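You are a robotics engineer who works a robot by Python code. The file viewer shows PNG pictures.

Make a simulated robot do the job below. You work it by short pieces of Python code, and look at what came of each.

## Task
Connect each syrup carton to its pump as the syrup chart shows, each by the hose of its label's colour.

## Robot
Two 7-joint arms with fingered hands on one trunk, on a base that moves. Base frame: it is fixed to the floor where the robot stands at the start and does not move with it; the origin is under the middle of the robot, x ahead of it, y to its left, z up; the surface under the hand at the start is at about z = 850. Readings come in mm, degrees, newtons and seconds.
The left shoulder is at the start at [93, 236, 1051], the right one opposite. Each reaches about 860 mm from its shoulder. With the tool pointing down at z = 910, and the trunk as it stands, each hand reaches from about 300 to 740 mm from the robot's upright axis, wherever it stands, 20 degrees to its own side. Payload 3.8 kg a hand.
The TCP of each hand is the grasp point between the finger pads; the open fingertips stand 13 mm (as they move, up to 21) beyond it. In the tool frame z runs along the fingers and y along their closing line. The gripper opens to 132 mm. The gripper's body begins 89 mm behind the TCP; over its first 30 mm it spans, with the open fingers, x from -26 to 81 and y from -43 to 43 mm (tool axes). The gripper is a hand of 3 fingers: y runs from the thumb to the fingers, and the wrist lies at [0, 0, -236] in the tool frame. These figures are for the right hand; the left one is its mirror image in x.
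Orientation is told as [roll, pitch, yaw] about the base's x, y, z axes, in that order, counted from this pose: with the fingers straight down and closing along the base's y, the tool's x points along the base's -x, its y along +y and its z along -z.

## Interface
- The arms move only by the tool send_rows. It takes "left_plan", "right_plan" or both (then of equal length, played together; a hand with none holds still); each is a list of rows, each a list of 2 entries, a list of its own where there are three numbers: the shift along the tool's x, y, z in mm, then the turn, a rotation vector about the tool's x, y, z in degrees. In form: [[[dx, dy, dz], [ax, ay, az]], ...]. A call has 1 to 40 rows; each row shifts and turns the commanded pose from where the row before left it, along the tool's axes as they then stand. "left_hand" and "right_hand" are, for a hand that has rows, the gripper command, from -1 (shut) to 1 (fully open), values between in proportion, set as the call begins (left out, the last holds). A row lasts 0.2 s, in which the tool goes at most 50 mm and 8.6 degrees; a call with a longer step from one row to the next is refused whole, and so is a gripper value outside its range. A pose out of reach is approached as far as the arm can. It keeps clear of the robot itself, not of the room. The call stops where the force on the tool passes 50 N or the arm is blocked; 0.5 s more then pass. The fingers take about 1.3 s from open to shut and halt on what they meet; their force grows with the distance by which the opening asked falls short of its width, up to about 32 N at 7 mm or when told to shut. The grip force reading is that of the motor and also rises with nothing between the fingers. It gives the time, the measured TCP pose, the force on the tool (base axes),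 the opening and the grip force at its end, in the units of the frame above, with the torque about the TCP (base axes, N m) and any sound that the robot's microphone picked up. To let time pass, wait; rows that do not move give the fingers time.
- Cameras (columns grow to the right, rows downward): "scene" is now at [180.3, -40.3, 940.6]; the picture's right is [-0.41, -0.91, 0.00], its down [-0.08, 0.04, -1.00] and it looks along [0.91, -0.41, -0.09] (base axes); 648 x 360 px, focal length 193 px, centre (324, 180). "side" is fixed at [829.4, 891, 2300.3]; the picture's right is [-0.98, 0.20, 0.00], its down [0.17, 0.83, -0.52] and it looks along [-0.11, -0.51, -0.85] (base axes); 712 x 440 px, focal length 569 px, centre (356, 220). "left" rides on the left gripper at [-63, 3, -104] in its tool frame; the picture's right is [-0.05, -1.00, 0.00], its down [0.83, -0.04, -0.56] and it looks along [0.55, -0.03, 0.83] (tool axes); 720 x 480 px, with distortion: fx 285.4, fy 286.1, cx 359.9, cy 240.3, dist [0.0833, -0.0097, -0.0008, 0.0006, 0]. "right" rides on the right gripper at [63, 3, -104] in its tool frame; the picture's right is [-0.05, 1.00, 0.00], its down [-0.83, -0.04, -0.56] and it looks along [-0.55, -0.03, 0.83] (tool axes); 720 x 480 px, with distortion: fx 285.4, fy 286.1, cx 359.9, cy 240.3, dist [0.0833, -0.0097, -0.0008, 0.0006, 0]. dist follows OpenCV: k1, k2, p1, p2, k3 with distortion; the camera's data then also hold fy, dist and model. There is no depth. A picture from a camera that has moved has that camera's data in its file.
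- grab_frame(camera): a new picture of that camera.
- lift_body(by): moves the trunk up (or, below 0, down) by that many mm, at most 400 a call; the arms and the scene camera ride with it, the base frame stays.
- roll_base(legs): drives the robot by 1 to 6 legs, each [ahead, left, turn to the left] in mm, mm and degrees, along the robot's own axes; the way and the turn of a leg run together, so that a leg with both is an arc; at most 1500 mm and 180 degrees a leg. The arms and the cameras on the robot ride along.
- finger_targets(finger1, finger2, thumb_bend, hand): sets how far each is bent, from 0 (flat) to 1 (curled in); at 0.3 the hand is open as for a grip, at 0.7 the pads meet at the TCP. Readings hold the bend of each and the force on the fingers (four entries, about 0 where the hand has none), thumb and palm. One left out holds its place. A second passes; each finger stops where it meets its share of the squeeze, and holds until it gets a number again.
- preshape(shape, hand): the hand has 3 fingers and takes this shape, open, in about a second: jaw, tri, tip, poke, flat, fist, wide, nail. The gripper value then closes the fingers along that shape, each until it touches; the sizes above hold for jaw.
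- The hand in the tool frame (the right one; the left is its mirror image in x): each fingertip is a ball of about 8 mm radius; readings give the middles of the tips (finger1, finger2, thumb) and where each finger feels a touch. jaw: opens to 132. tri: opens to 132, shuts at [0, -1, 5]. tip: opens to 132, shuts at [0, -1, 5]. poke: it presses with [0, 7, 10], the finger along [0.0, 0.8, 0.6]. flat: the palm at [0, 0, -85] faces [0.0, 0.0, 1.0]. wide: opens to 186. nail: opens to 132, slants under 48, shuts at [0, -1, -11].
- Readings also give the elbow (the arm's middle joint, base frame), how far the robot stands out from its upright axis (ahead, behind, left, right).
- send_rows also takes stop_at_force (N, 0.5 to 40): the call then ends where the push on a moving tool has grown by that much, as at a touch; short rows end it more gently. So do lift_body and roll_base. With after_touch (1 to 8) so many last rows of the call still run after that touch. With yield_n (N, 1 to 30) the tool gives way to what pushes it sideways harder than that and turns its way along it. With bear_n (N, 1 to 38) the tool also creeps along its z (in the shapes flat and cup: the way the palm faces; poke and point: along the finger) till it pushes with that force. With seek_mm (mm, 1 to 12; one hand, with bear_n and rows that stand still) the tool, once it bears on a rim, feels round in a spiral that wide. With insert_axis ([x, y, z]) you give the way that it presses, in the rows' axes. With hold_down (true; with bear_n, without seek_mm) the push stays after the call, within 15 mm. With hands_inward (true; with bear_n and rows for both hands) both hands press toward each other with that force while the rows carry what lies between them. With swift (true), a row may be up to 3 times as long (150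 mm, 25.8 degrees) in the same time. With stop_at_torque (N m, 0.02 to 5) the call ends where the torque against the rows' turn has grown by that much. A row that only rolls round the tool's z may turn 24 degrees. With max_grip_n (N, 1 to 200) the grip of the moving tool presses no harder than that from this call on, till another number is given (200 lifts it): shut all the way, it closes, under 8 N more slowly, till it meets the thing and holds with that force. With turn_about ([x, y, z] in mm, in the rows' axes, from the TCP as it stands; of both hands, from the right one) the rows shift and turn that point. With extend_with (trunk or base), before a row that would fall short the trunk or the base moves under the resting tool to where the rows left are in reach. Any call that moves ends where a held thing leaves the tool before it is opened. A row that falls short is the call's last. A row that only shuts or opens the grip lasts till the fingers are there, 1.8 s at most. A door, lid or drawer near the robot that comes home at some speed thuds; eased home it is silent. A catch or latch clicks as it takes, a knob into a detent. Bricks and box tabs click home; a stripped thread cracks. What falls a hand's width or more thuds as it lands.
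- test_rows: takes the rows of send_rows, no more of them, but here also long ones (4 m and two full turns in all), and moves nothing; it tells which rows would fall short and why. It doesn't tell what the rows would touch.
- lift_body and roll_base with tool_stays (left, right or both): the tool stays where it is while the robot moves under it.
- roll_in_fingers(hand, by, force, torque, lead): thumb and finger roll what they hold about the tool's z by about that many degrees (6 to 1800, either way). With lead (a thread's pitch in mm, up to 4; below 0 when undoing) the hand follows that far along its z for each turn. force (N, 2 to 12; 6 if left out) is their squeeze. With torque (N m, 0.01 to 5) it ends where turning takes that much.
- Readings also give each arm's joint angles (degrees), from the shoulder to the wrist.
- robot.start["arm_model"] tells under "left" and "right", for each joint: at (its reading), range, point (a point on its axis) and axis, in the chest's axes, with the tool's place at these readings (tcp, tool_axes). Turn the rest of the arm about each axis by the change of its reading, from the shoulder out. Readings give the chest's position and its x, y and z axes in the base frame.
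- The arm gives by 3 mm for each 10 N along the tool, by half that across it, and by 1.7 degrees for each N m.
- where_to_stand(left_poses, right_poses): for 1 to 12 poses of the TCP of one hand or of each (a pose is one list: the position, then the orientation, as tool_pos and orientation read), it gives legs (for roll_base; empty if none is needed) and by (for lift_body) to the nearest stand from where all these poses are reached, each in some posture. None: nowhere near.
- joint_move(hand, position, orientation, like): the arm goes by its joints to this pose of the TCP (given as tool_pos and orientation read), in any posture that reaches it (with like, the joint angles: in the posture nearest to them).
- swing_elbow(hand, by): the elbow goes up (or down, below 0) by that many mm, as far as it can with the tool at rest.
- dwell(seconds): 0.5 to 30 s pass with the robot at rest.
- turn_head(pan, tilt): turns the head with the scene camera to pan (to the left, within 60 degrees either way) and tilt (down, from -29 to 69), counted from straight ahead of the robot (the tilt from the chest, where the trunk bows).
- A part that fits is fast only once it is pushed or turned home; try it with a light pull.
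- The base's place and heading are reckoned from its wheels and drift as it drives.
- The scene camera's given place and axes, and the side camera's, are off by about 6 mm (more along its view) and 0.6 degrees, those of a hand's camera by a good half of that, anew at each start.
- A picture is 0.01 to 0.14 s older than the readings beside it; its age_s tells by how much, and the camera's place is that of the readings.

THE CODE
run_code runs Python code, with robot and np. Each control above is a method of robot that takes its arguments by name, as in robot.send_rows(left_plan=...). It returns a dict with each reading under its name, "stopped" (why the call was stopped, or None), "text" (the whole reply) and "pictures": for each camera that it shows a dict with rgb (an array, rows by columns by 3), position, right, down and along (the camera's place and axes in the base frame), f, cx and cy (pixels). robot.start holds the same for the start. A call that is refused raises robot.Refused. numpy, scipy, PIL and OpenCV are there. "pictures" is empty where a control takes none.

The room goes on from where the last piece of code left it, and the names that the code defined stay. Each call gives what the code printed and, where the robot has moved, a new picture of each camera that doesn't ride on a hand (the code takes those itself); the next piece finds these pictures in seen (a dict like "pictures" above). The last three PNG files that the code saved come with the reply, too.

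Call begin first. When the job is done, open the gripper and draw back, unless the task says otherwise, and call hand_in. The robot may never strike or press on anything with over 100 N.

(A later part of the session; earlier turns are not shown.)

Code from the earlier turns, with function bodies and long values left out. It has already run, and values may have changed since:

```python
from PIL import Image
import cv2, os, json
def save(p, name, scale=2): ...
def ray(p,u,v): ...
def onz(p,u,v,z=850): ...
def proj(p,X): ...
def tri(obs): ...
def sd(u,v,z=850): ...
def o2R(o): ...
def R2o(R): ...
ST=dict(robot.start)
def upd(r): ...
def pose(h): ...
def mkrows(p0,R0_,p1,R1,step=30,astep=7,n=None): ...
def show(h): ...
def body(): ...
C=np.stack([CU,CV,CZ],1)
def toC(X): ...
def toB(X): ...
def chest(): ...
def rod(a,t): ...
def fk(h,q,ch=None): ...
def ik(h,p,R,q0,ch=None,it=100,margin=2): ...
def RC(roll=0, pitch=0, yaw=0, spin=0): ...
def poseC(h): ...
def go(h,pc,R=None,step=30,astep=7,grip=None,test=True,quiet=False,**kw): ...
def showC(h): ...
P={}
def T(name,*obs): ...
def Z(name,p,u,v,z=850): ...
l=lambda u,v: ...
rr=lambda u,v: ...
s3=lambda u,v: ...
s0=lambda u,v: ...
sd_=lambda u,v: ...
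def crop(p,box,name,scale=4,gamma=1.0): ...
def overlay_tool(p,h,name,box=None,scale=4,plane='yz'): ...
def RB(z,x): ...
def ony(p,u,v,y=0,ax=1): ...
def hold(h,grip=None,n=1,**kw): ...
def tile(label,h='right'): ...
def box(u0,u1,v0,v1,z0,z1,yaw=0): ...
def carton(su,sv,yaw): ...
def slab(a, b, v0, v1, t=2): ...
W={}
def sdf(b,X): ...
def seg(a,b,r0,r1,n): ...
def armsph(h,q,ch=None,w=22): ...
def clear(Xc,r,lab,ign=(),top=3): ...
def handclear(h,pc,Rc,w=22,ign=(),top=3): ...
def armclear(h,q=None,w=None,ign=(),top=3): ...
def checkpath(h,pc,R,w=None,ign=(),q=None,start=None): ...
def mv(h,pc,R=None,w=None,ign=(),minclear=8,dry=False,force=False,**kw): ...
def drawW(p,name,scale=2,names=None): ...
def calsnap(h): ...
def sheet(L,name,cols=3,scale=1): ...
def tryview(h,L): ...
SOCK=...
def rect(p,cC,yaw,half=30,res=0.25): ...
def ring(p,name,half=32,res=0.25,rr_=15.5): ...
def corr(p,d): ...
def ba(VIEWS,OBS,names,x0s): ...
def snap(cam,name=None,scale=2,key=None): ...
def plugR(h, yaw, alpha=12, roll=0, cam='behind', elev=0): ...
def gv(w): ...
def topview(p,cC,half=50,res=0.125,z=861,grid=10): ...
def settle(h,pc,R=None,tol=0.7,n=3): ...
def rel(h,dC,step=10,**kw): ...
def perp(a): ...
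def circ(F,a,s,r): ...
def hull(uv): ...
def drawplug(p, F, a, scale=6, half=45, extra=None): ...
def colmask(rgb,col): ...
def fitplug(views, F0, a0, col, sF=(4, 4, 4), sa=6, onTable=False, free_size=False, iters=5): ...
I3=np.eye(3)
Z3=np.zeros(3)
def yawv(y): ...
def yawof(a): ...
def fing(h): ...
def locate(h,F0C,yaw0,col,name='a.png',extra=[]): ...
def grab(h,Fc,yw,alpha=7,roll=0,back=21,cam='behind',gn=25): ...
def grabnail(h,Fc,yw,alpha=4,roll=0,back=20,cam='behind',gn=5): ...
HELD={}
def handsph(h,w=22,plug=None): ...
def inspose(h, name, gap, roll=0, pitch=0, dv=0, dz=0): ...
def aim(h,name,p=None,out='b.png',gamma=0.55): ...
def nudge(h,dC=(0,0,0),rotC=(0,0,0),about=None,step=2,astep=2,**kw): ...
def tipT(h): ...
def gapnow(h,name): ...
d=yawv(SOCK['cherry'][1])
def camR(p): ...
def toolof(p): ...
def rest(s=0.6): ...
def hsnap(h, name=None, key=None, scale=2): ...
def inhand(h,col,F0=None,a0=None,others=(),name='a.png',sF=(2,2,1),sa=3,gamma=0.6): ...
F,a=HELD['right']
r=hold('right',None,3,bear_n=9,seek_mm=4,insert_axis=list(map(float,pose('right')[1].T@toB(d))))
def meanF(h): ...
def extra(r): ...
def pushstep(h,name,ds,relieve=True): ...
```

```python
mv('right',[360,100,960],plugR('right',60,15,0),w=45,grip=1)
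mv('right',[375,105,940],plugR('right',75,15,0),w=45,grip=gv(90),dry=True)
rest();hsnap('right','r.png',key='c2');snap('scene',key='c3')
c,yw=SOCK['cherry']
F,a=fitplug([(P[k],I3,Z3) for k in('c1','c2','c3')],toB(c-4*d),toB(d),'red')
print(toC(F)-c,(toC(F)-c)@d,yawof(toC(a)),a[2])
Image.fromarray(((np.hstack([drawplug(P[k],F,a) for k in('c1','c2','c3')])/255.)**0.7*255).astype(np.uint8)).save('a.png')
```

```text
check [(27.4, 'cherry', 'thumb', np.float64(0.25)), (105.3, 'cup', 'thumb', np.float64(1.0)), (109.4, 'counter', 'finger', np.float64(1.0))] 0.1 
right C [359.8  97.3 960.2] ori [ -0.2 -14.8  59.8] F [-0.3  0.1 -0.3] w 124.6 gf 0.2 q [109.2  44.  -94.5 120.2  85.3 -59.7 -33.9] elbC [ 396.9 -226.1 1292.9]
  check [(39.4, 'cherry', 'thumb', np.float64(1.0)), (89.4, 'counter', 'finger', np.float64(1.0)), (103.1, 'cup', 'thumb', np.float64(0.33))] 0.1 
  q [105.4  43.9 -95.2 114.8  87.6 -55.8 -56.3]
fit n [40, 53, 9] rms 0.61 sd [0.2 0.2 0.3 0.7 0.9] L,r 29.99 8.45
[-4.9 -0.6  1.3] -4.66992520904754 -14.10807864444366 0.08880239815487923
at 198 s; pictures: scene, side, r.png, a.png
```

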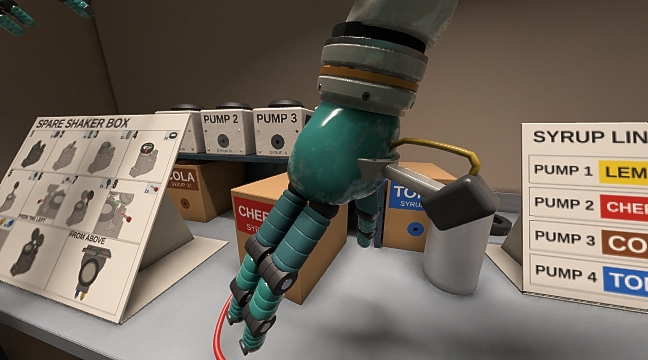

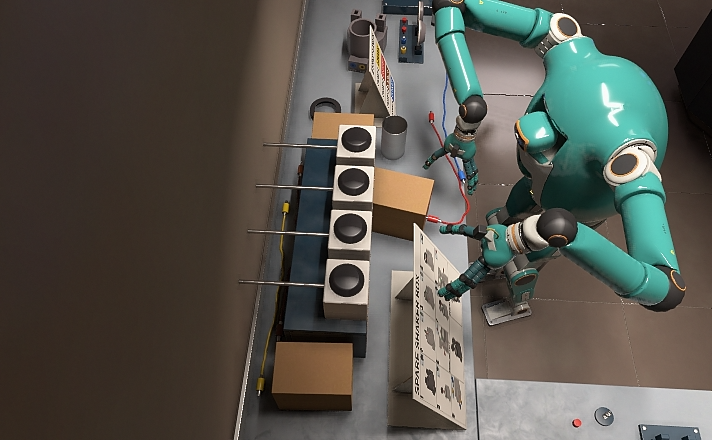

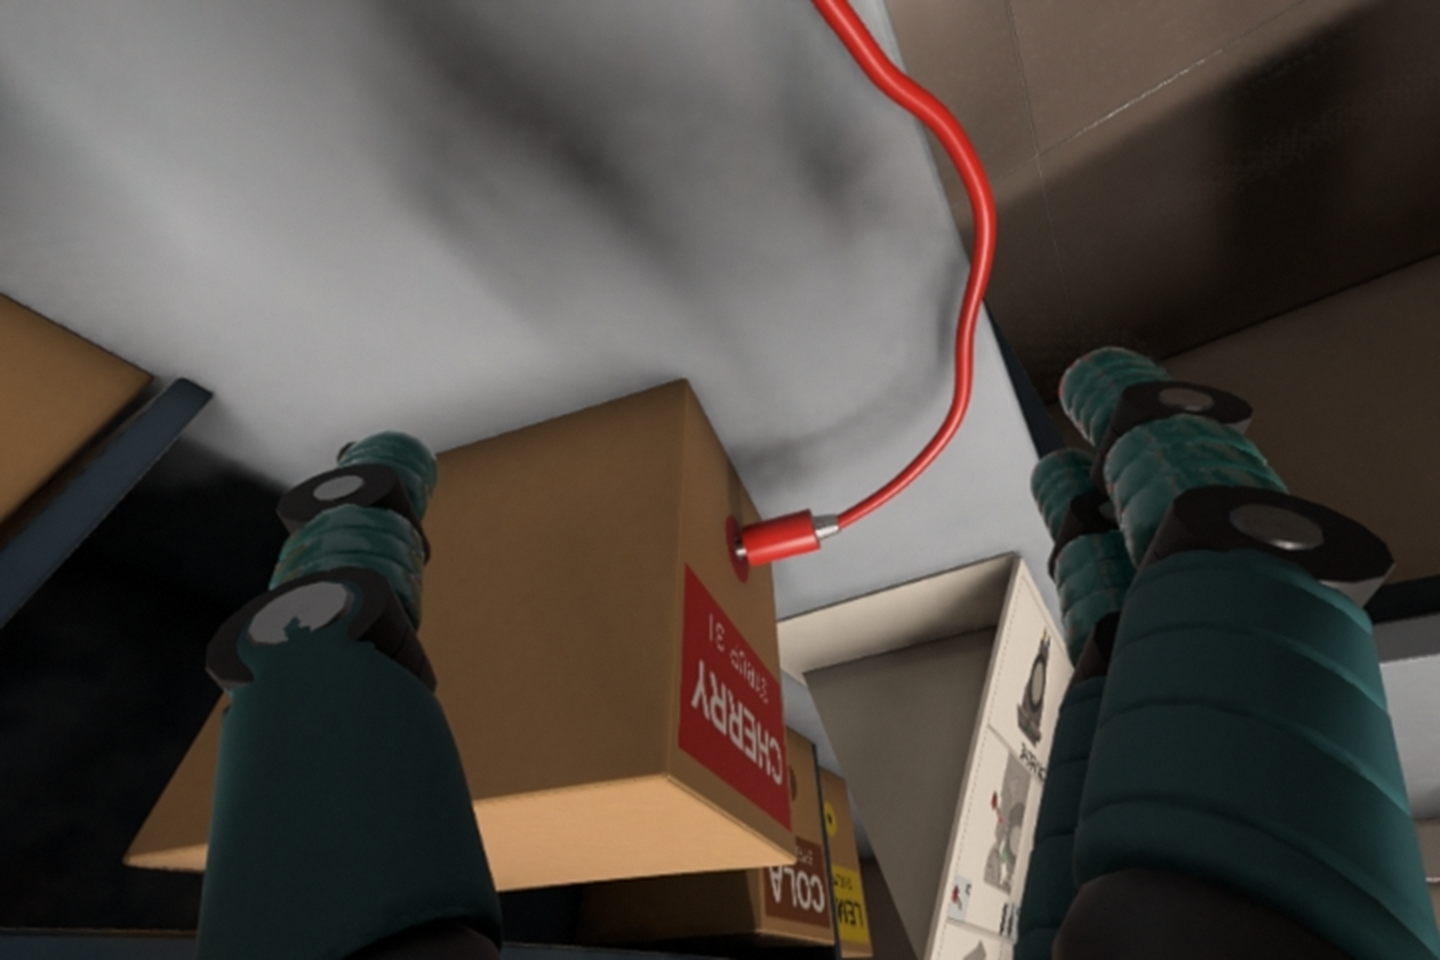

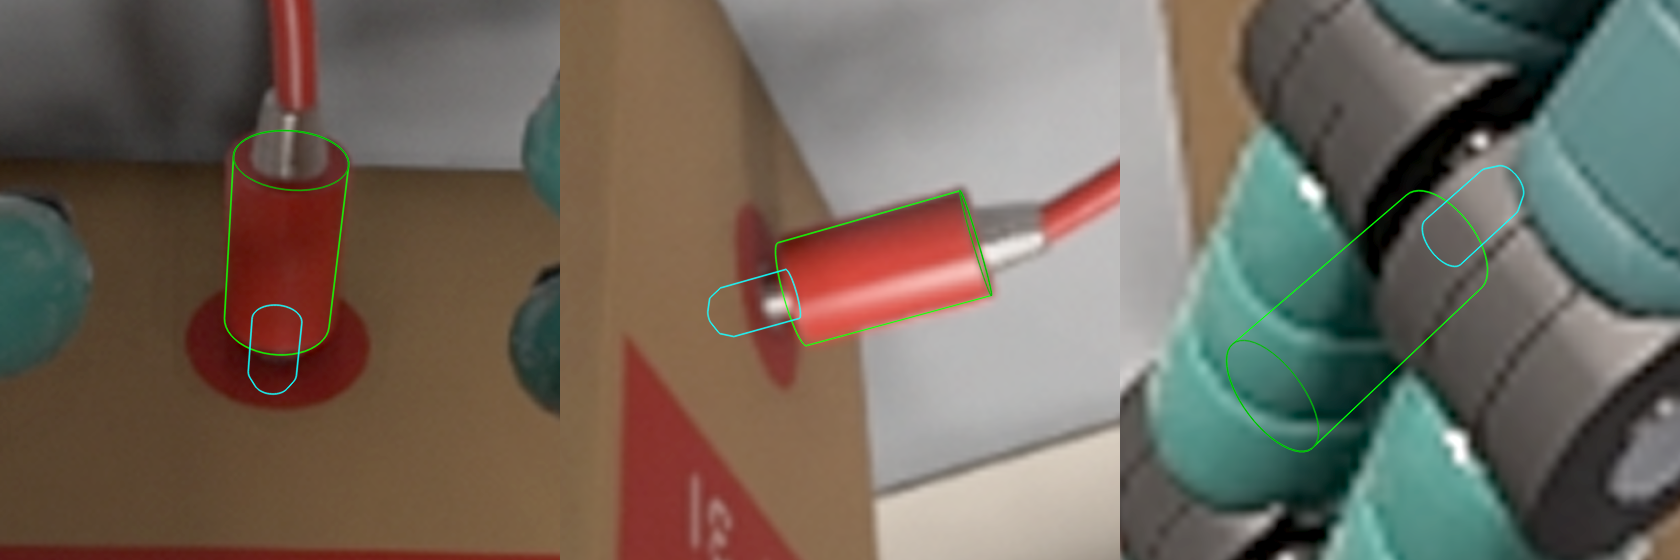

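```python
def regrip(h,name,gap,alpha=10,roll=0,back=22,cam='behind',zoff=-11.5,dz=0,dv=0):
    c,yw=SOCK[name];d=yawv(yw);R=plugR(h,yw,alpha,roll,cam);Rc=C.T@R
    Fc=np.array(c)-gap*d+[0,0,dz]+dv*np.cross([0,0,1],d);pc=Fc-back*d-zoff*Rc[:,2]
    HELD[h]=(Rc.T@(Fc-pc),Rc.T@d);return pc,R
pc,R=regrip('right','cherry',4.6,dz=-1)
mv('right',pc+[-25,0,65],R,w=45,grip=gv(40))
mv('right',pc+[0,0,25],R,minclear=3,step=12)
mv('right',pc,R,minclear=3,step=6,stop_at_force=5);rest();settle('right',pc,R,tol=1,n=1)
hold('right',-1,3,max_grip_n=30);fing('right')
aim('right','cherry',hsnap('right'),out='b.png')
for i in range(14):
    f=pushstep('right','cherry',1.5 if i else 0)
    if f<-23:break
fing('right');aim('right','cherry',hsnap('right'),out='c.png')
```

```text
check [(28.6, 'cherry', 'thumb', np.float64(0.59)), (73.5, 'board', 'finger', np.float64(1.0)), (102.6, 'counter', 'finger', np.float64(1.0))] 0.3 
right C [372.5 208.1 951.4] ori [  0.1  -9.8 -11.5] F [ 0.4  0.2 -0.4] w 40.0 gf 0.0 q [112.8  15.2 -93.6  83.4  98.1 -74.7  25.8] elbC [ 360.9  -67.1 1270.9]
  check [(5.4, 'cherry', 'finger', np.float64(1.0)), (62.6, 'counter', 'finger', np.float64(1.0)), (67.8, 'board', 'finger', np.float64(0.67))] 0.0 
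right C [395.6 207.  913. ] ori [  0.   -9.8 -11.3] F [-0.3  0.3 -0.3] w 39.8 gf 0.1 q [108.3  13.9 -95.8  79.1  95.  -72.5  22.6] elbC [ 362.   -67.6 1244.5]
  check [(5.6, 'cherry', 'finger', np.float64(1.0)), (37.7, 'counter', 'finger', np.float64(1.0)), (67.9, 'board', 'finger', np.float64(0.5))] 0.2 
right C [396.  205.2 886.8] ori [ -0.2 -10.3 -11.4] F [ 0.5 -0.5  0.6] w 39.8 gf 0.2 q [106.1  12.3 -97.4  78.1  92.6 -71.   23.4] elbC [ 367.   -63.3 1225.6]
  tips [[12.4, 10.6, -12.1], [-12.2, 11.9, -10.7], [0.2, -16.5, -14.1]] ff [12.5, 14.0, 0.1, 0.0, 24.4, 0.0] touch [[10.1, 6.2, -11.8], [-11.6, 6.9, -12.4], [-0.8, -11.2, -14.3]] w 11.7 gf 29.8 M [-0.02, -0.02, 0.06]
ring X [420.4 199.9 900.7] r 15.15 inl 0.68; socket-tip: along -9.1 left -1.1 up 2.0; plug yaw err -0.3 pitch 0.1
  gap 4.6 left -0.9 up 0.0 | F along -2.1 left 1.4 up 0.1 | w 11.7 gf 30.5 []
  gap 4.5 left -1.2 up 0.0 | F along -3.9 left 0.3 up 0.6 | w 11.6 gf 29.7 []
  gap 3.6 left -1.0 up 1.0 | F along -7.7 left -0.8 up -0.7 | w 11.6 gf 29.8 []
  gap 3.2 left -1.2 up 0.9 | F along -8.8 left 0.8 up 0.1 | w 11.2 gf 30.2 []
  gap 2.9 left -2.4 up 2.2 | F along -10.5 left 0.8 up 1.0 | w 11.2 gf 30.2 []
  gap 1.9 left -1.0 up 1.0 | F along -11.6 left -0.1 up 0.7 | w 11.4 gf 30.0 []
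  gap -1.7 left -1.5 up 1.0 | F along -9.4 left 2.2 up 0.4 | w 11.3 gf 30.0 []
    {'heard': 'snap'}
  gap -1.8 left -1.5 up 1.0 | F along -11.8 left 1.2 up 0.2 | w 11.3 gf 30.0 []
  gap -2.0 left -1.6 up 1.3 | F along -12.9 left 2.4 up 1.6 | w 11.5 gf 30.1 []
  gap -0.8 left -2.3 up 0.9 | F along -16.8 left 0.5 up 2.9 | w 11.5 gf 29.6 []
  gap -0.8 left -2.5 up 0.6 | F along -16.2 left -0.4 up 0.6 | w 10.9 gf 29.9 []
  gap -1.0 left -2.5 up 0.8 | F along -18.1 left -0.4 up 2.7 | w 11.1 gf 30.1 []
  gap -1.2 left -2.5 up 0.7 | F along -20.6 left -0.3 up 0.3 | w 11.2 gf 30.5 []
  gap -1.2 left -2.6 up 0.7 | F along -22.6 left -0.8 up 0.3 | w 11.2 gf 29.9 []
  tips [[12.4, 10.6, -12.1], [-12.3, 10.8, -10.7], [0.2, -16.5, -14.1]] ff [14.9, 13.2, 0.0, 0.0, 28.2, 0.0] touch [[9.2, 6.4, -12.5], [-11.6, 5.2, -13.3], [0.0, -11.5, -12.7]] w 11.2 gf 29.9 M [-0.16, -0.3, -0.17]
ring X [420.5 200.5 900.8] r 15.00 inl 0.64; socket-tip: along -16.1 left -3.2 up 2.6; plug yaw err 0.1 pitch -0.1
at 228 s; pictures: scene, side, b.png, c.png
```

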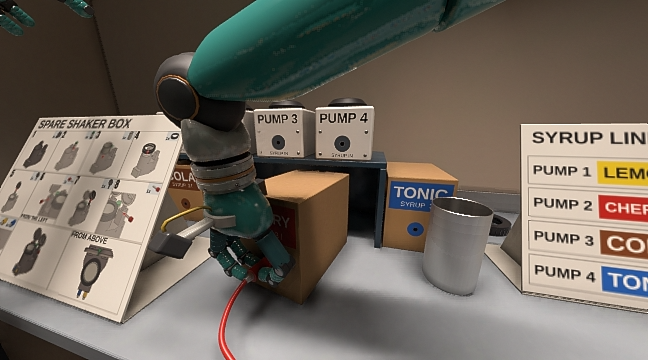

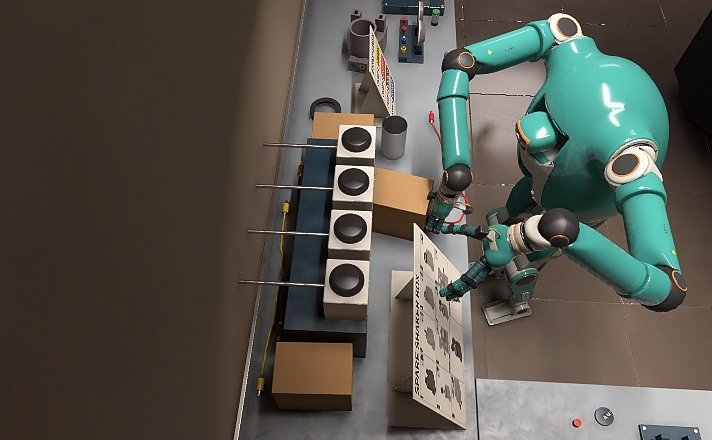

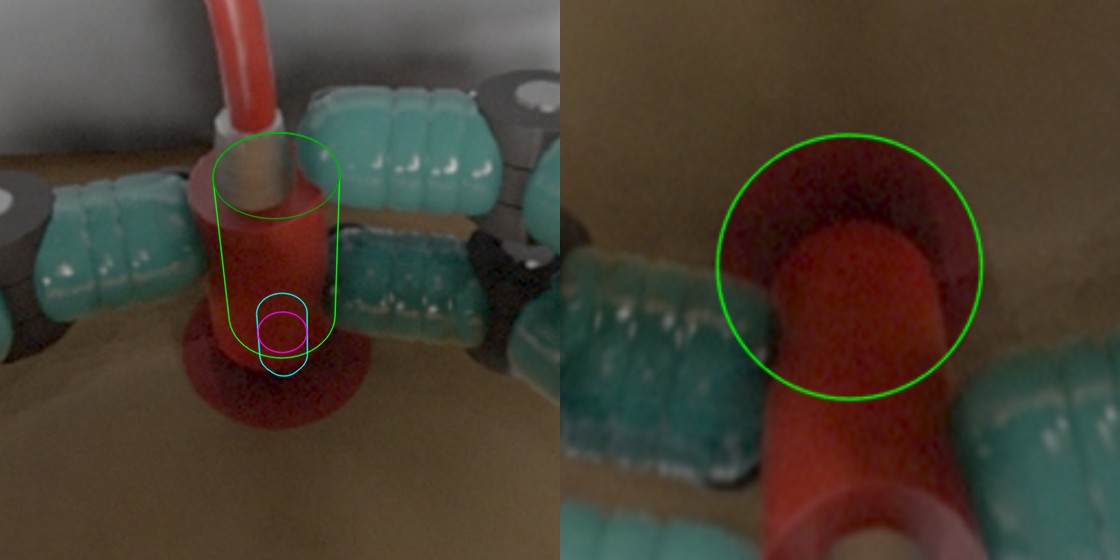

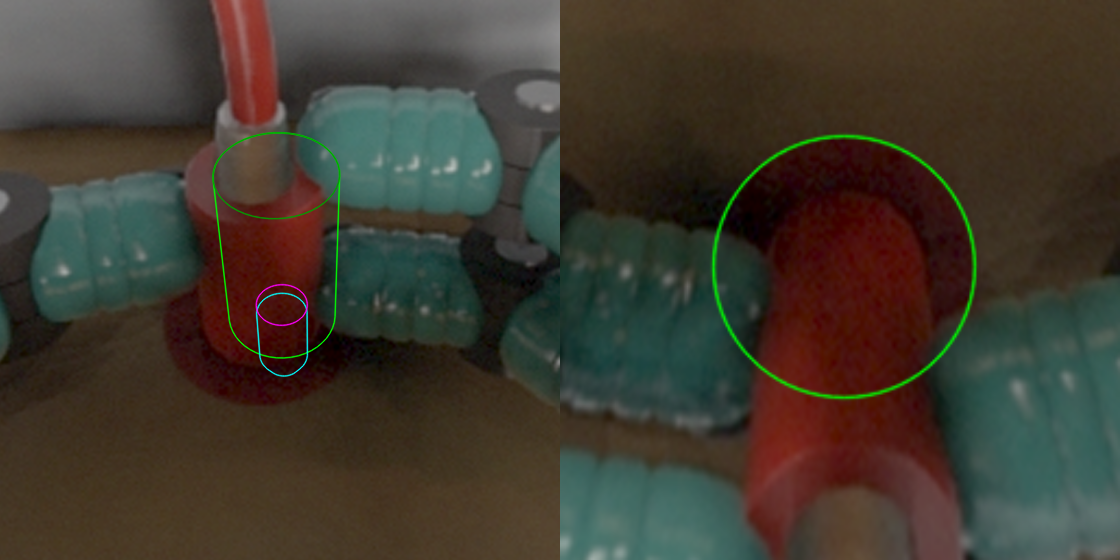

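```python
def unload(h,n=6,tol=2.0):
    for i in range(n):
        f=meanF(h)
        if np.linalg.norm(f)<tol:break
        nudge(h,np.clip(f*0.4,-4,4),quiet=True)
    print('unloaded',f)
unload('right')
hold('right',gv(40),3)
nudge('right',-8*d+np.array([0,0,5]),step=4,quiet=True)
nudge('right',-25*d+np.array([0,0,60]),step=10,quiet=True)
mv('right',[360,100,960],plugR('right',60,15,0),w=45,grip=1)
rest();hsnap('right',key='c2');crop(P['c2'],(320,230,460,320),'a.png',7)
mv('right',[390,-20,1010],plugR('right',0,0,0))
rest();hsnap('right','r.png',key='c3')
```

```text
unloaded [0.7 2.6 0.1]
  check [(27.1, 'cherry', 'thumb', np.float64(0.47)), (72.2, 'board', 'finger', np.float64(0.06)), (104.1, 'counter', 'finger', np.float64(0.06))] 0.3 
right C [360.9  99.2 958.8] ori [  0.1 -14.9  60.1] F [-0.8 -0.   0.4] w 132.0 gf 0.0 q [107.8  43.8 -93.8 119.6  84.9 -60.  -34.8] elbC [ 395.  -224.9 1288.7]
  check [(52.5, 'cherry', 'finger', np.float64(0.67)), (60.5, 'cup', 'thumb', np.float64(0.4)), (95.9, 'counter', 'finger', np.float64(0.07))] 0.2 
right C [ 391.2  -19.3 1013. ] ori [ 0.1  0.  -0.3] F [-0.4 -0.3 -0.3] w 132.0 gf 0.1 q [113.5  59.9 -95.4 118.6 107.3 -72.7   2.1] elbC [ 369.1 -305.2 1328.6]
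at 246 s; pictures: scene, side, a.png, r.png
```

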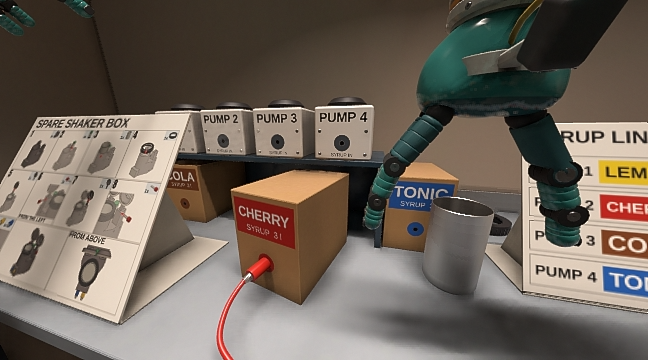

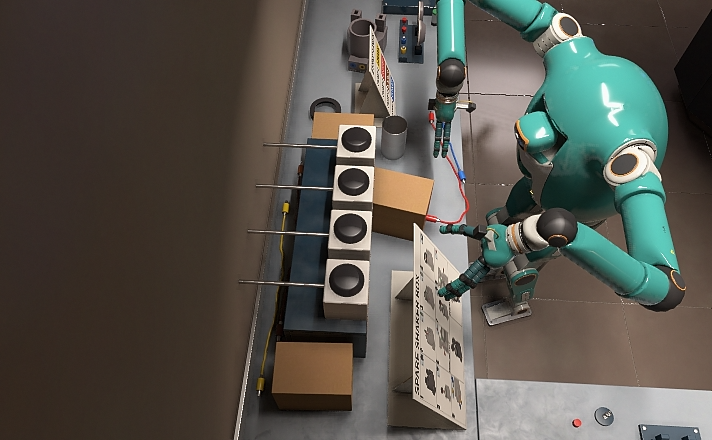

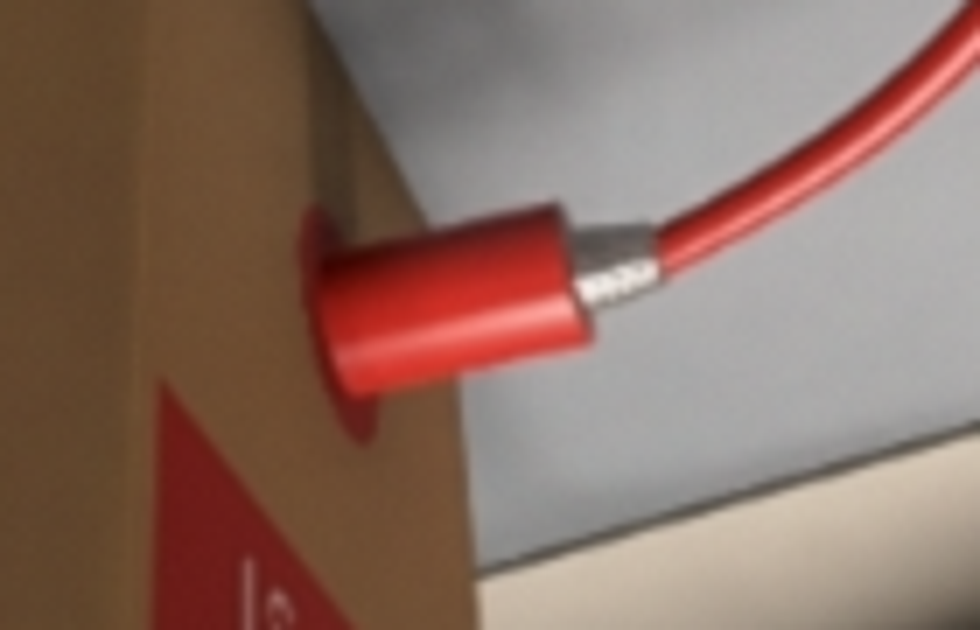

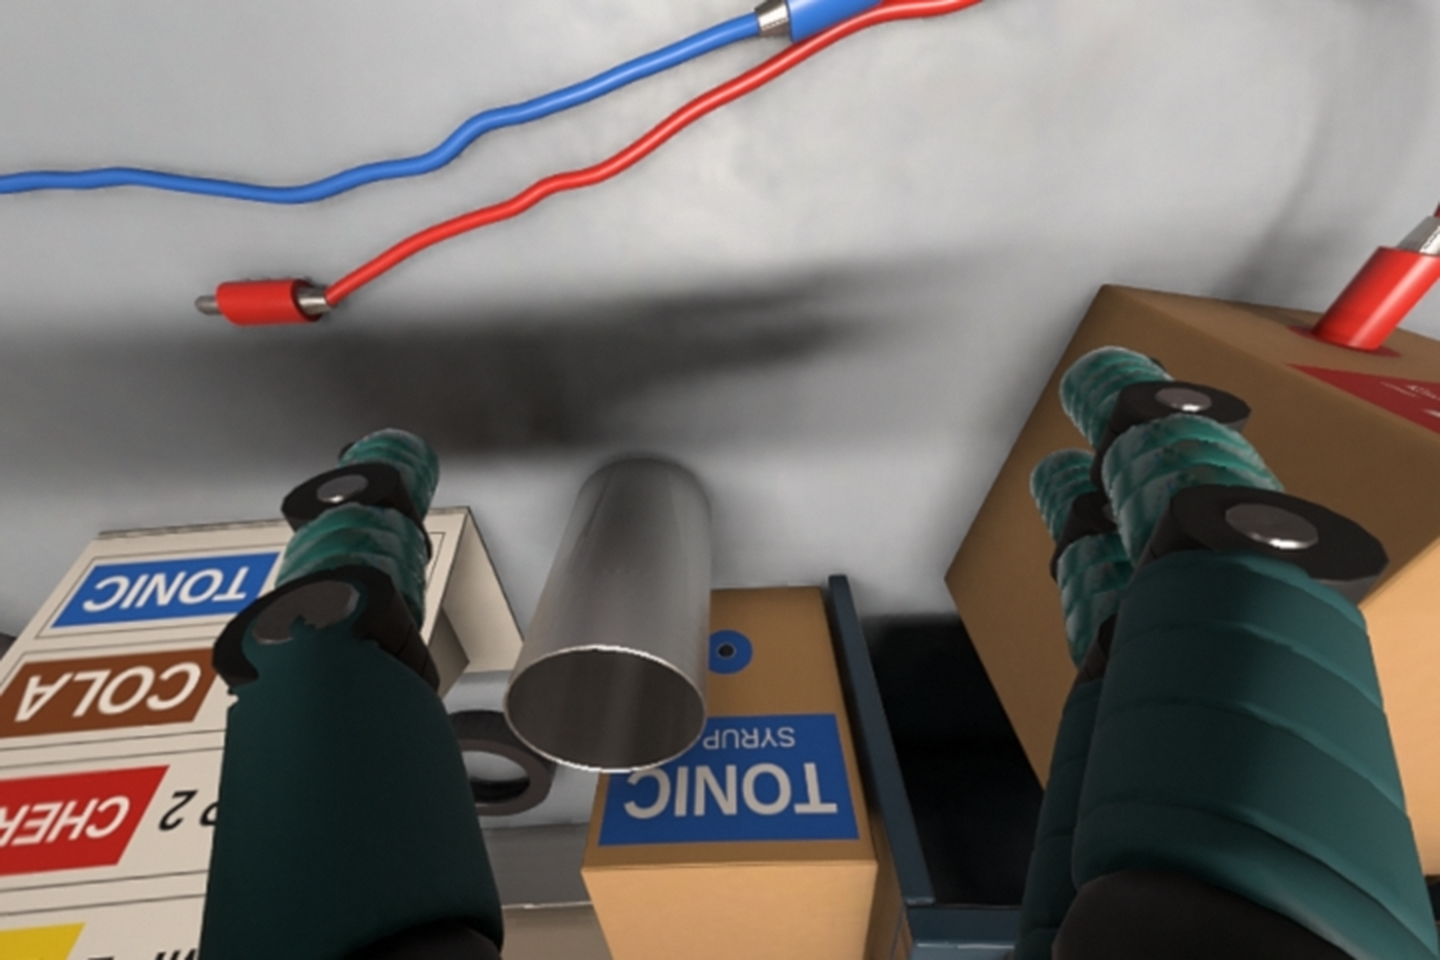

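```python
upd(robot.preshape(shape='jaw',hand='right'))
Rq=plugR('right',78.5,35,0);e=yawv(78.5)
cp=np.array(SOCK['cherry'][0])-60*e+22*yawv(-11.5);cp[2]=915
mv('right',cp-60*e+[0,0,50],Rq,grip=-1,w=60);hold('right',-1,3)
mv('right',cp-28*e,Rq)
rest();p0=snap('scene',key='m0');showC('right')
r=nudge('right',18*e,step=1.5,stop_at_force=3);fing('right')
t0=poseC('right')[0]
for i in range(9):
    nudge('right',1.5*e,quiet=True);f=meanF('right');print(round((poseC('right')[0]-t0)@e,1),f, round(f@e,1),extra(ST))
    if f@e<-22 or (poseC('right')[0]-t0)@e>6:break
p1=snap('scene',key='m1')
nudge('right',-30*e,step=10)
```

```text
check [(41.4, 'cherry', 'finger', np.float64(1.0)), (42.8, 'cup', 'thumb', np.float64(0.67)), (85.3, 'shelfR', 'thumb', np.float64(1.0))] 0.3 
right C [417.5  79.5 964.9] ori [  0.1 -34.9  78.5] F [-0.1  0.5 -0.2] w 61.0 gf 0.1 q [ 98.3  61.5 -95.2 122.4  76.8 -36.2 -64.4] elbC [ 382.6 -333.6 1262.4]
  check [(6.8, 'cherry', 'finger', np.float64(1.0)), (45.5, 'counter', 'finger', np.float64(1.0)), (69.9, 'cup', 'palm', np.float64(0.67))] 0.0 
Traceback (most recent call last):
  File "code45", line 6, in <module>
    mv('right',cp-28*e,Rq)
    ~~^^^^^^^^^^^^^^^^^^^^
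  File "code17", line 82, in mv
    if (not ok or c[0][0]<minclear) and not force: raise RuntimeError('move refused by my check')
                                                   ^^^^^^^^^^^^^^^^^^^^^^^^^^^^^^^^^^^^^^^^^^^^^^
RuntimeError: move refused by my check
at 251 s; pictures: scene, side
```

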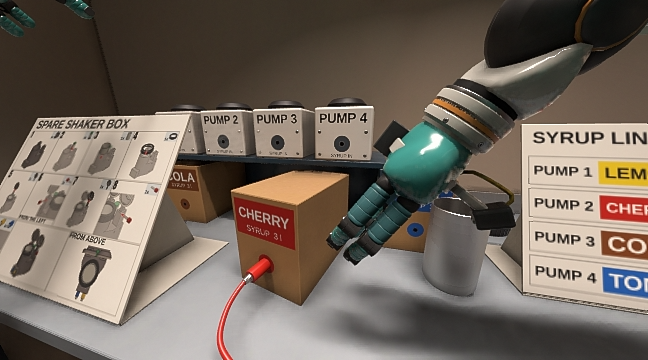

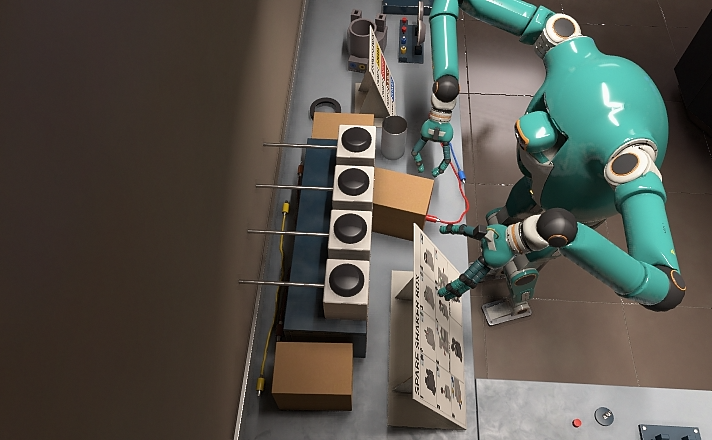

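```python
mv('right',cp-28*e,Rq,minclear=4)
rest();p0=snap('scene',key='m0');showC('right')
r=nudge('right',18*e,step=1.5,stop_at_force=3);fing('right')
rest();t0=poseC('right')[0]
for i in range(12):
    nudge('right',1.5*e,quiet=True);f=meanF('right');print(round((poseC('right')[0]-t0)@e,1),f, round(f@e,1))
    if f@e<-22 or (poseC('right')[0]-t0)@e>7:break
p1=snap('scene',key='m1');fing('right')
nudge('right',-30*e,step=10)
rest();p2=snap('scene',key='m2')
for p in(p0,p1,p2): print(ring(p,'cherry')['X'] if ring(p,'cherry') else None)
Image.fromarray(np.hstack([cv2.resize(p['rgb'][160:320,215:335],None,fx=4,fy=4,interpolation=cv2.INTER_CUBIC) for p in(p0,p1,p2)])).save('a.png')
```

```text
check [(6.8, 'cherry', 'finger', np.float64(1.0)), (45.5, 'counter', 'finger', np.float64(1.0)), (69.9, 'cup', 'palm', np.float64(0.67))] 0.0 
right C [425.2 107.8 914.4] ori [  0.2 -35.   78.8] F [ 0.8 -0.6  1.5] w 0.0 gf 29.8 q [ 94.1  53.3 -97.4 115.   69.8 -33.4 -61.4] elbC [ 400.  -297.1 1228.6]
right C [425.3 107.8 914.4] ori [  0.2 -35.   78.7] F [ 0.2 -0.1 -0.3] w 0.0 gf 29.9 q [ 94.2  53.3 -97.4 115.   69.8 -33.4 -61.4] elbC [ 400.  -297.1 1228.6]
STOPPED: stopped in row 8 (right hand): the force on the tool changed by as much as was asked; the commanded pose now lies on the row's line, as far along as the tool got
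right C [426.9 118.2 913.4] ori [  0.2 -35.   78.7] F [-0.5 -0.2  0.2] w 0.0 gf 29.8 q [ 94.2  51.7 -97.  113.8  69.9 -33.7 -61. ] elbC [ 399.5 -286.5 1230.5]
  tips [[12.6, -1.4, 2.6], [-12.4, -1.7, 3.1], [-0.1, -1.7, 0.4]] ff [0.1, 0.0, 0.1, 0.1, 0.1, 0.0] touch [[8.5, 6.6, -12.1], [-12.0, 6.1, -11.6], [0.4, -12.7, -12.8]] w 0.0 gf 29.8 M [-0.02, 0.01, 0.01]
-1.4 [-1.4 -3.4  1.9] -3.6
-1.3 [-1.3 -5.   1. ] -5.2
-1.1 [-2.3 -6.7  0.4] -7.1
0.1 [ -3.8 -10.8   0.9] -11.3
3.3 [ -4.2 -10.1   0.8] -10.7
3.1 [-4.2 -9.4  0.7] -10.1
4.9 [-4.  -9.3  0.3] -9.9
7.0 [-4.5 -9.7  0.5] -10.3
8.0 [-4.9 -9.7  0.6] -10.5
  tips [[12.6, -1.4, 2.6], [-11.1, -1.9, 2.2], [0.2, 0.4, -0.4]] ff [0.1, 0.0, 0.0, 0.1, 0.0, 0.0] touch [None, [-11.8, -2.9, 4.9], None] w 0.0 gf 30.2 M [0.02, -0.02, 0.01]
right C [422.  101.5 913.6] ori [  0.1 -35.   78.6] F [ 0.2 -0.6 -0.6] w 0.0 gf 29.7 q [ 93.4  54.5 -97.1 116.4  68.8 -33.6 -61. ] elbC [ 396.7 -305.9 1227.2]
[420.7 201.4 898.9]
[422.5 210.1 899. ]
[422.6 210.9 899. ]
at 268 s; pictures: scene, side, a.png
```

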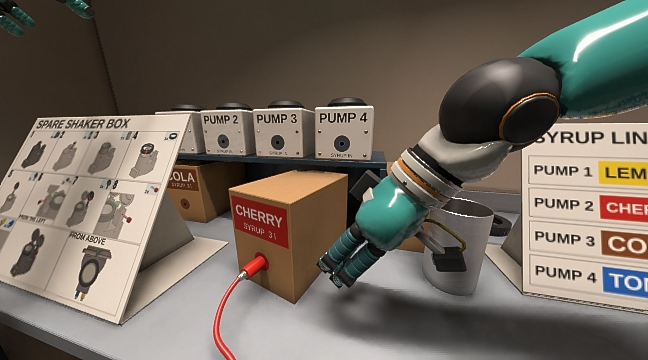

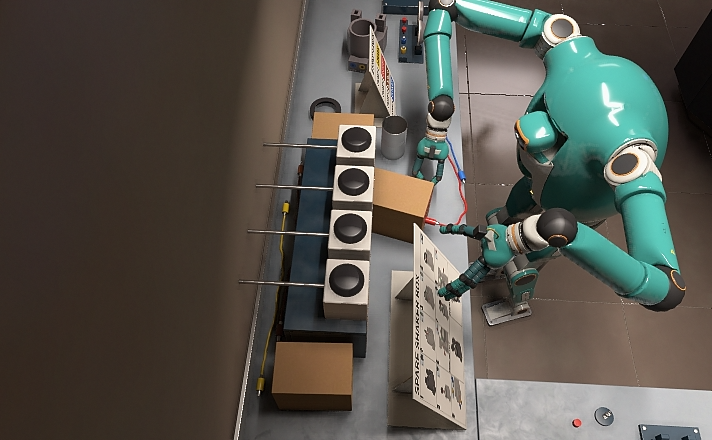

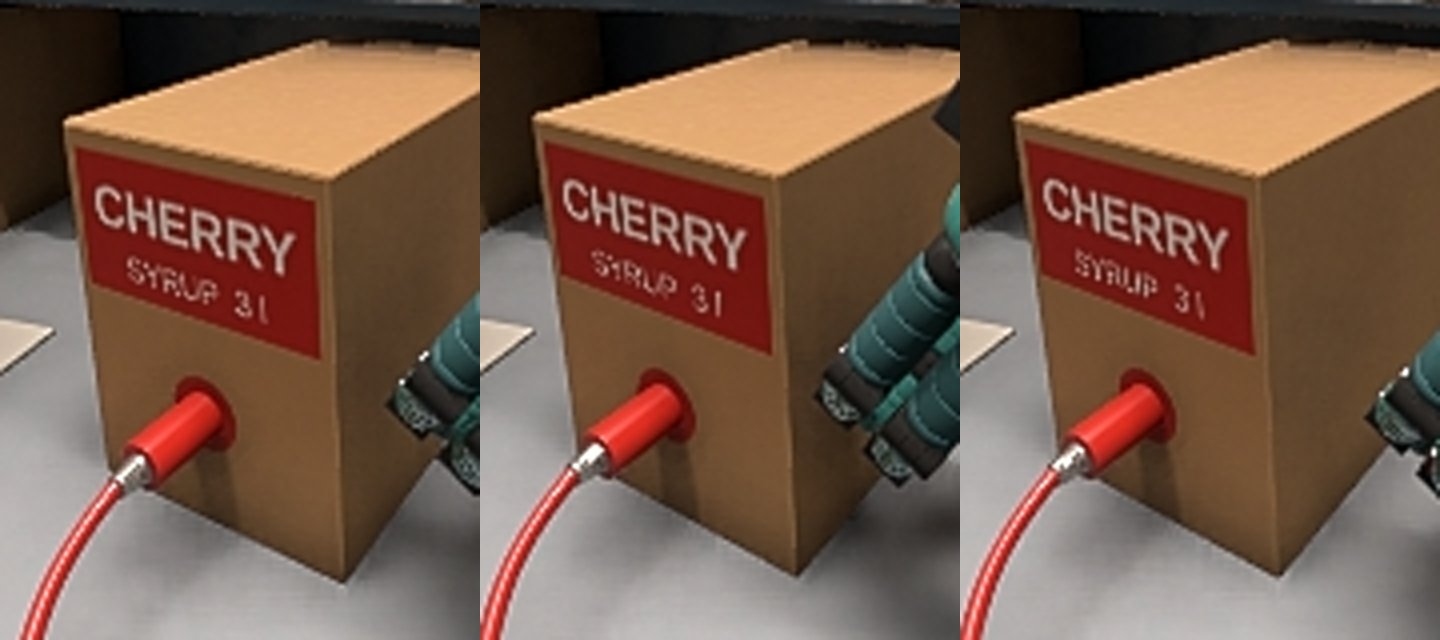

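```python
SOCK['cherry']=(np.array([421.8,210.3,899.3]),-15.0);W['cherry']=carton(421.8,210.3,-15)
mv('right',[400,0,1100],plugR('right',40,20,0))
mv('right',[420,-220,1200],plugR('right',10,20,0))
mv('left',[400,300,1200],RC(0,-10,0),quiet=True)
mv('left',toC([400,80,1090]),o2R([0,0,0]))
rest();hsnap('left','l.png',key='torso');
```

```text
check [(31.2, 'cherry', 'finger', np.float64(0.07)), (57.2, 'counter', 'finger', np.float64(0.07)), (67.3, 'cup', 'palm', np.float64(0.07))] 0.0 
right C [ 400.5   -2.2 1099.6] ori [ -0.1 -20.3  40. ] F [-0.5 -0.8 -0.1] w 0.0 gf 30.0 q [118.8  69.  -87.2 128.   98.9 -69.4 -30.3] elbC [ 336.3 -352.4 1357.5]
  check [(135.1, 'cup', 'thumb', np.float64(0.06)), (170.7, 'cherry', 'finger', np.float64(0.06)), (174.7, 'shelftop', 'finger', np.float64(0.06))] 0.0 
right C [ 419.6 -221.7 1203.1] ori [  0.2 -19.8   9.6] F [ 0.5 -0.3  0.6] w 0.0 gf 30.3 q [127.6 102.7 -83.4 125.3 110.5 -93.7 -34.5] elbC [ 216.3 -488.1 1333.2]
  check [(79.3, 'board', 'finger', np.float64(0.27)), (85.8, 'cherry', 'thumb', np.float64(1.0)), (145.6, 'pump3', 'cam', np.float64(1.0))] 0.3 
left C [ 367.6  177.7 1090.7] ori [-0.2 -0.2 14.6] F [-0.5  0.6  0.6] w 132.0 gf 0.2 q [102.9  50.6 -67.7 104.8 -74.   96.3 -12.4] elbC [ 206.8  428.7 1284.8]
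at 276 s; pictures: scene, side, l.png
```

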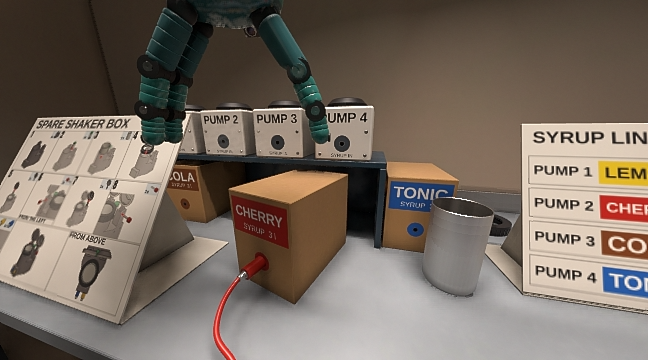

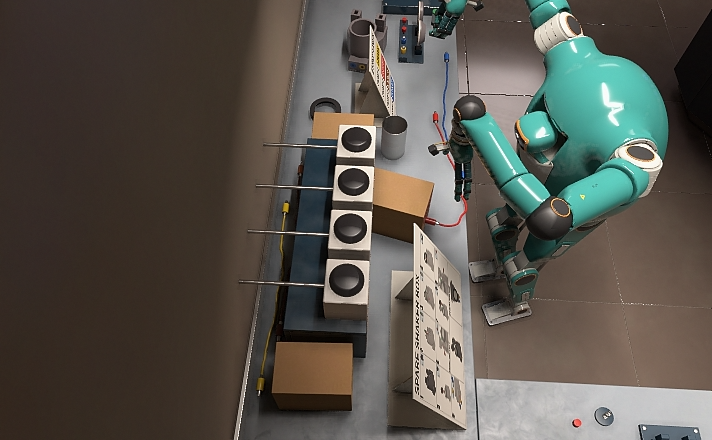

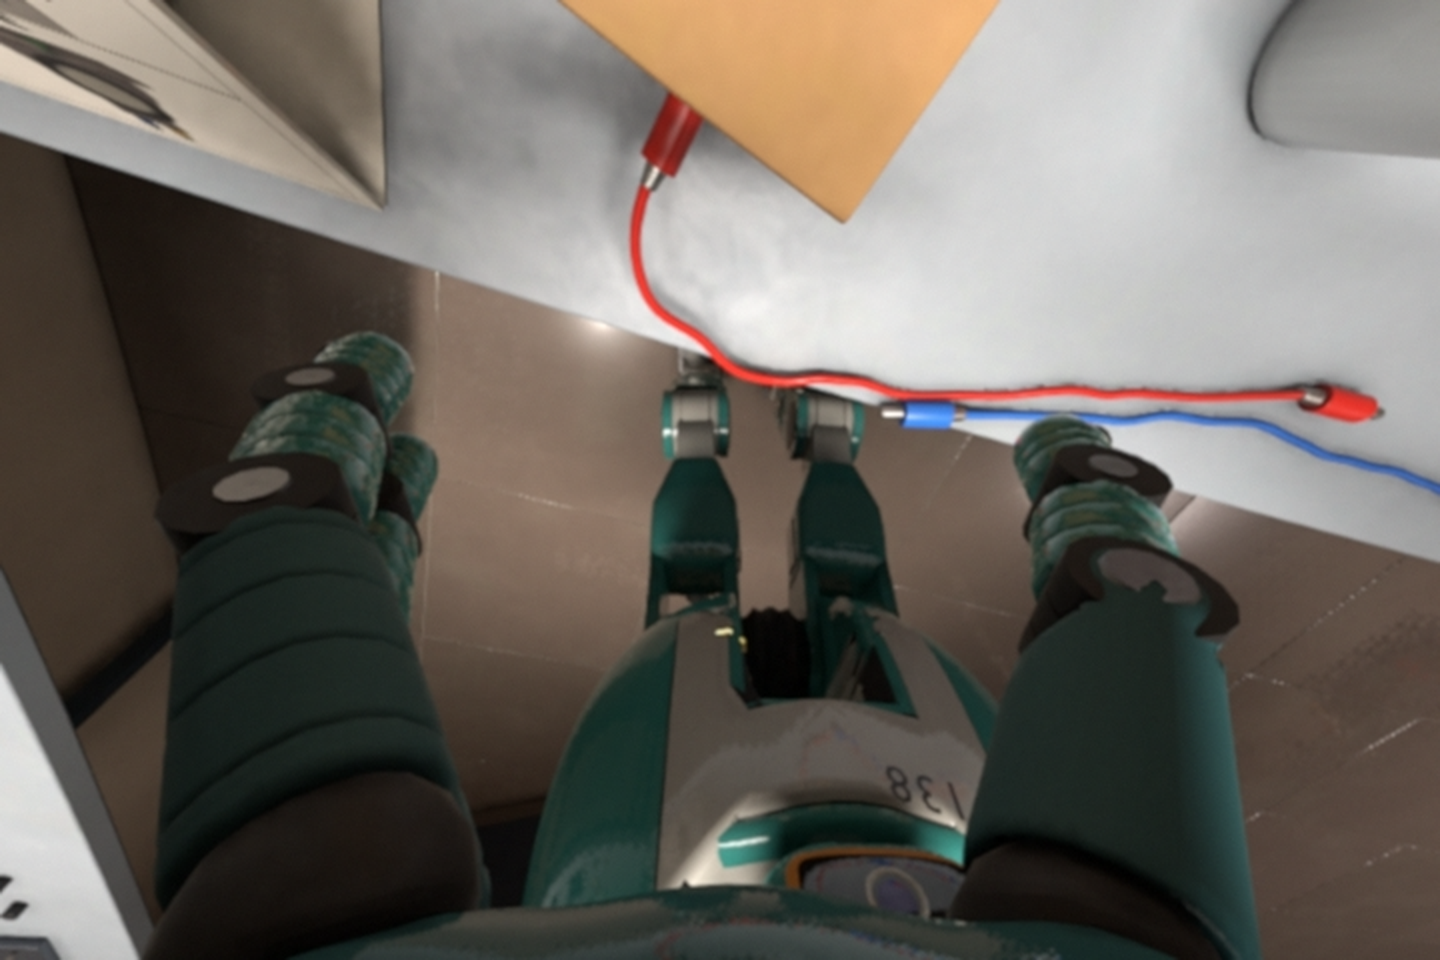

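```python
p=P['torso']
rays=[ray(p,u/2,v/2) for u,v in [(660,620),(615,665),(570,730),(545,800),(525,890),(930,640),(985,690)]]
for o,dd in rays:
    print(o+dd*(-60-o[0])/dd[0], o+dd*(850-o[2])/dd[2])
# sphere-like fit: distance from body centre to each silhouette ray
cen=np.array([-58,0,985.])
for q,pts in((P['torso'],[(660,620),(615,665),(570,730),(545,800),(525,890),(930,640),(985,690)]),(P['body2'],[(838,460),(845,520),(865,580),(890,630),(1100,292),(1200,335),(1300,395)])):
    for u,v in pts:
        o,dd=ray(q,u/2,v/2);n=(o-cen)-dd*((o-cen)@dd);print(n+cen,round(np.linalg.norm(n)))
print('blue',toC(onz(p,905/2,413/2,859)),toC(onz(p,953/2,414/2,859)),'edge',toC(onz(p,1000/2,446/2)),toC(onz(p,600/2,317/2)),'red',toC(onz(p,1345/2,403/2,859)))
print('cherry corner',toC(onz(p,845/2,222/2,1005)),toC(onz(p,560/2,0,1005)),toC(onz(p,998/2,0,1005)))
```

```text
[-60.  130.1 717.5] [ 84.2 117.4 850. ]
[-60.  173.5 783.4] [ 24.  159.2 850. ]
[-60.  205.1 859.9] [-75.2 208.7 850. ]
[-60.  211.9 924.8] [-203.1  246.9  850. ]
[-60.  209.5 990.3] [-412.9  294.2  850. ]
[ -60.  -189.8  733.3] [  71.3 -121.1  850. ]
[ -60.  -227.4  798.5] [   7.4 -187.4  850. ]
[ 80.  117.8 846.1] 228
[ 55.5 153.8 875. ] 221
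[ 28.6 184.6 917.2] 215
[  4.  196.3 958.3] 208
[ -18.7  199.6 1006.7] 205
[  97.5 -107.4  873.3] 220
[  84.4 -141.5  908.9] 215
[ 77.6 -85.5 827.6] 225
[113.3 -56.5 875.8] 211
[137.4 -32.7 934.3] 205
[149.2 -19.4 987.3] 208
[-188.7 -122.   879. ] 208
[-212.7  -95.1  953.3] 184
[-219.   -77.8 1030.6] 185
blue [298.2  31.8 859. ] [306.6   1.9 859. ] edge [291.  -46.6 850. ] [297.  235.8 850. ] red [ 380.6 -216.8  859. ]
cherry corner [ 405.9  153.7 1005. ] [ 429.4  244.  1005. ] [ 462.   138.8 1005. ]
at 276 s; pictures: none, as the robot has not moved
```

```python
W['cherry']=carton(421.5,211,-14.8)
upd(robot.preshape(shape='flat',hand='left'));fing('left')
Rs=RC(0,0,-75);Rsc=C.T@Rs;e=yawv(15);tipf=np.array([0,25,15.6])
st=np.array([302,15,861.0])-30*e
mv('left',st+[25,0,160]-Rsc@tipf,Rs)
mv('left',st+[0,0,25]-Rsc@tipf,Rs);rest();hsnap('left',key='s1')
mv('left',st-Rsc@tipf,Rs,minclear=0,step=5,stop_at_force=4);rest();showC('left')
nudge('left',62*e,step=4,stop_at_force=6)
nudge('left',-8*e+[0,0,70],step=15);rest();hsnap('left',key='s2')
sheet([P['s1'],P['s2']],'a.png',2,1.2)
```

```text
tips [[-12.3, 23.5, 16.1], [12.3, 23.0, 15.6], [0.0, 21.3, 1.2]] ff [0.0, 0.0, 0.0, 0.1, 0.0, 0.0] touch None w 0.1 gf 0.0 M [-0.02, 0.0, 0.04]
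  check [(64.3, 'cherry', 'finger', np.float64(0.27)), (146.5, 'pump4', 'cam', np.float64(0.05)), (146.9, 'pump3', 'cam', np.float64(0.05))] 0.2 
left C [ 271.     1.7 1036.1] ori [ -0.    0.3 -75. ] F [ 0.2  1.1 -0.6] w 0.1 gf 0.1 q [102.7  23.2 -65.6 112.9 -80.6  94.8 -68.3] elbC [ 279.8  300.3 1243.1]
  check [(30.5, 'counter', 'finger', np.float64(1.0)), (141.4, 'board', 'upper', np.float64(1.0)), (144.1, 'cherry', 'fore', np.float64(1.0))] 0.0 
left C [250.2   2.5 897.5] ori [  0.1  -0.2 -74.9] F [ 0.6 -0.3  0.4] w 0.1 gf 0.1 q [ 91.4  19.4 -81.  117.  -98.5  84.7 -63.8] elbC [ 277.7  297.8 1164.9]
  check [(10.8, 'counter', 'finger', np.float64(1.0)), (130.6, 'cherry', 'fore', np.float64(1.0)), (136.1, 'board', 'upper', np.float64(1.0))] 0.2 
left C [249.4  -1.2 878.3] ori [  0.2  -0.2 -74.9] F [-0.4 -0.3 -0.4] w 0.1 gf 0.0 q [  89.8   18.2  -83.2  116.  -101.    83.5  -63.7] elbC [ 277.1  296.9 1156.8]
left C [249.6  -1.5 878.6] ori [  0.1  -0.2 -75. ] F [-0.2  0.4  0.6] w 0.1 gf 0.0 q [  89.9   18.2  -83.2  116.  -101.    83.5  -63.7] elbC [ 276.9  296.6 1154.3]
left C [311.5  15.5 879. ] ori [  0.   -0.2 -75. ] F [-0.2 -0.7  0.6] w 0.1 gf 0.1 q [ 90.   21.  -82.2 106.4 -98.6  82.1 -76.1] elbC [ 273.1  309.4 1159.4]
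left C [301.3  13.8 947.7] ori [  0.1  -0.1 -74.8] F [-0.5  0.7  0.1] w 0.1 gf 0.0 q [ 95.8  23.3 -75.8 110.3 -90.9  87.  -73.7] elbC [ 279.9  312.1 1197.1]
at 290 s; pictures: scene, side, a.png
```

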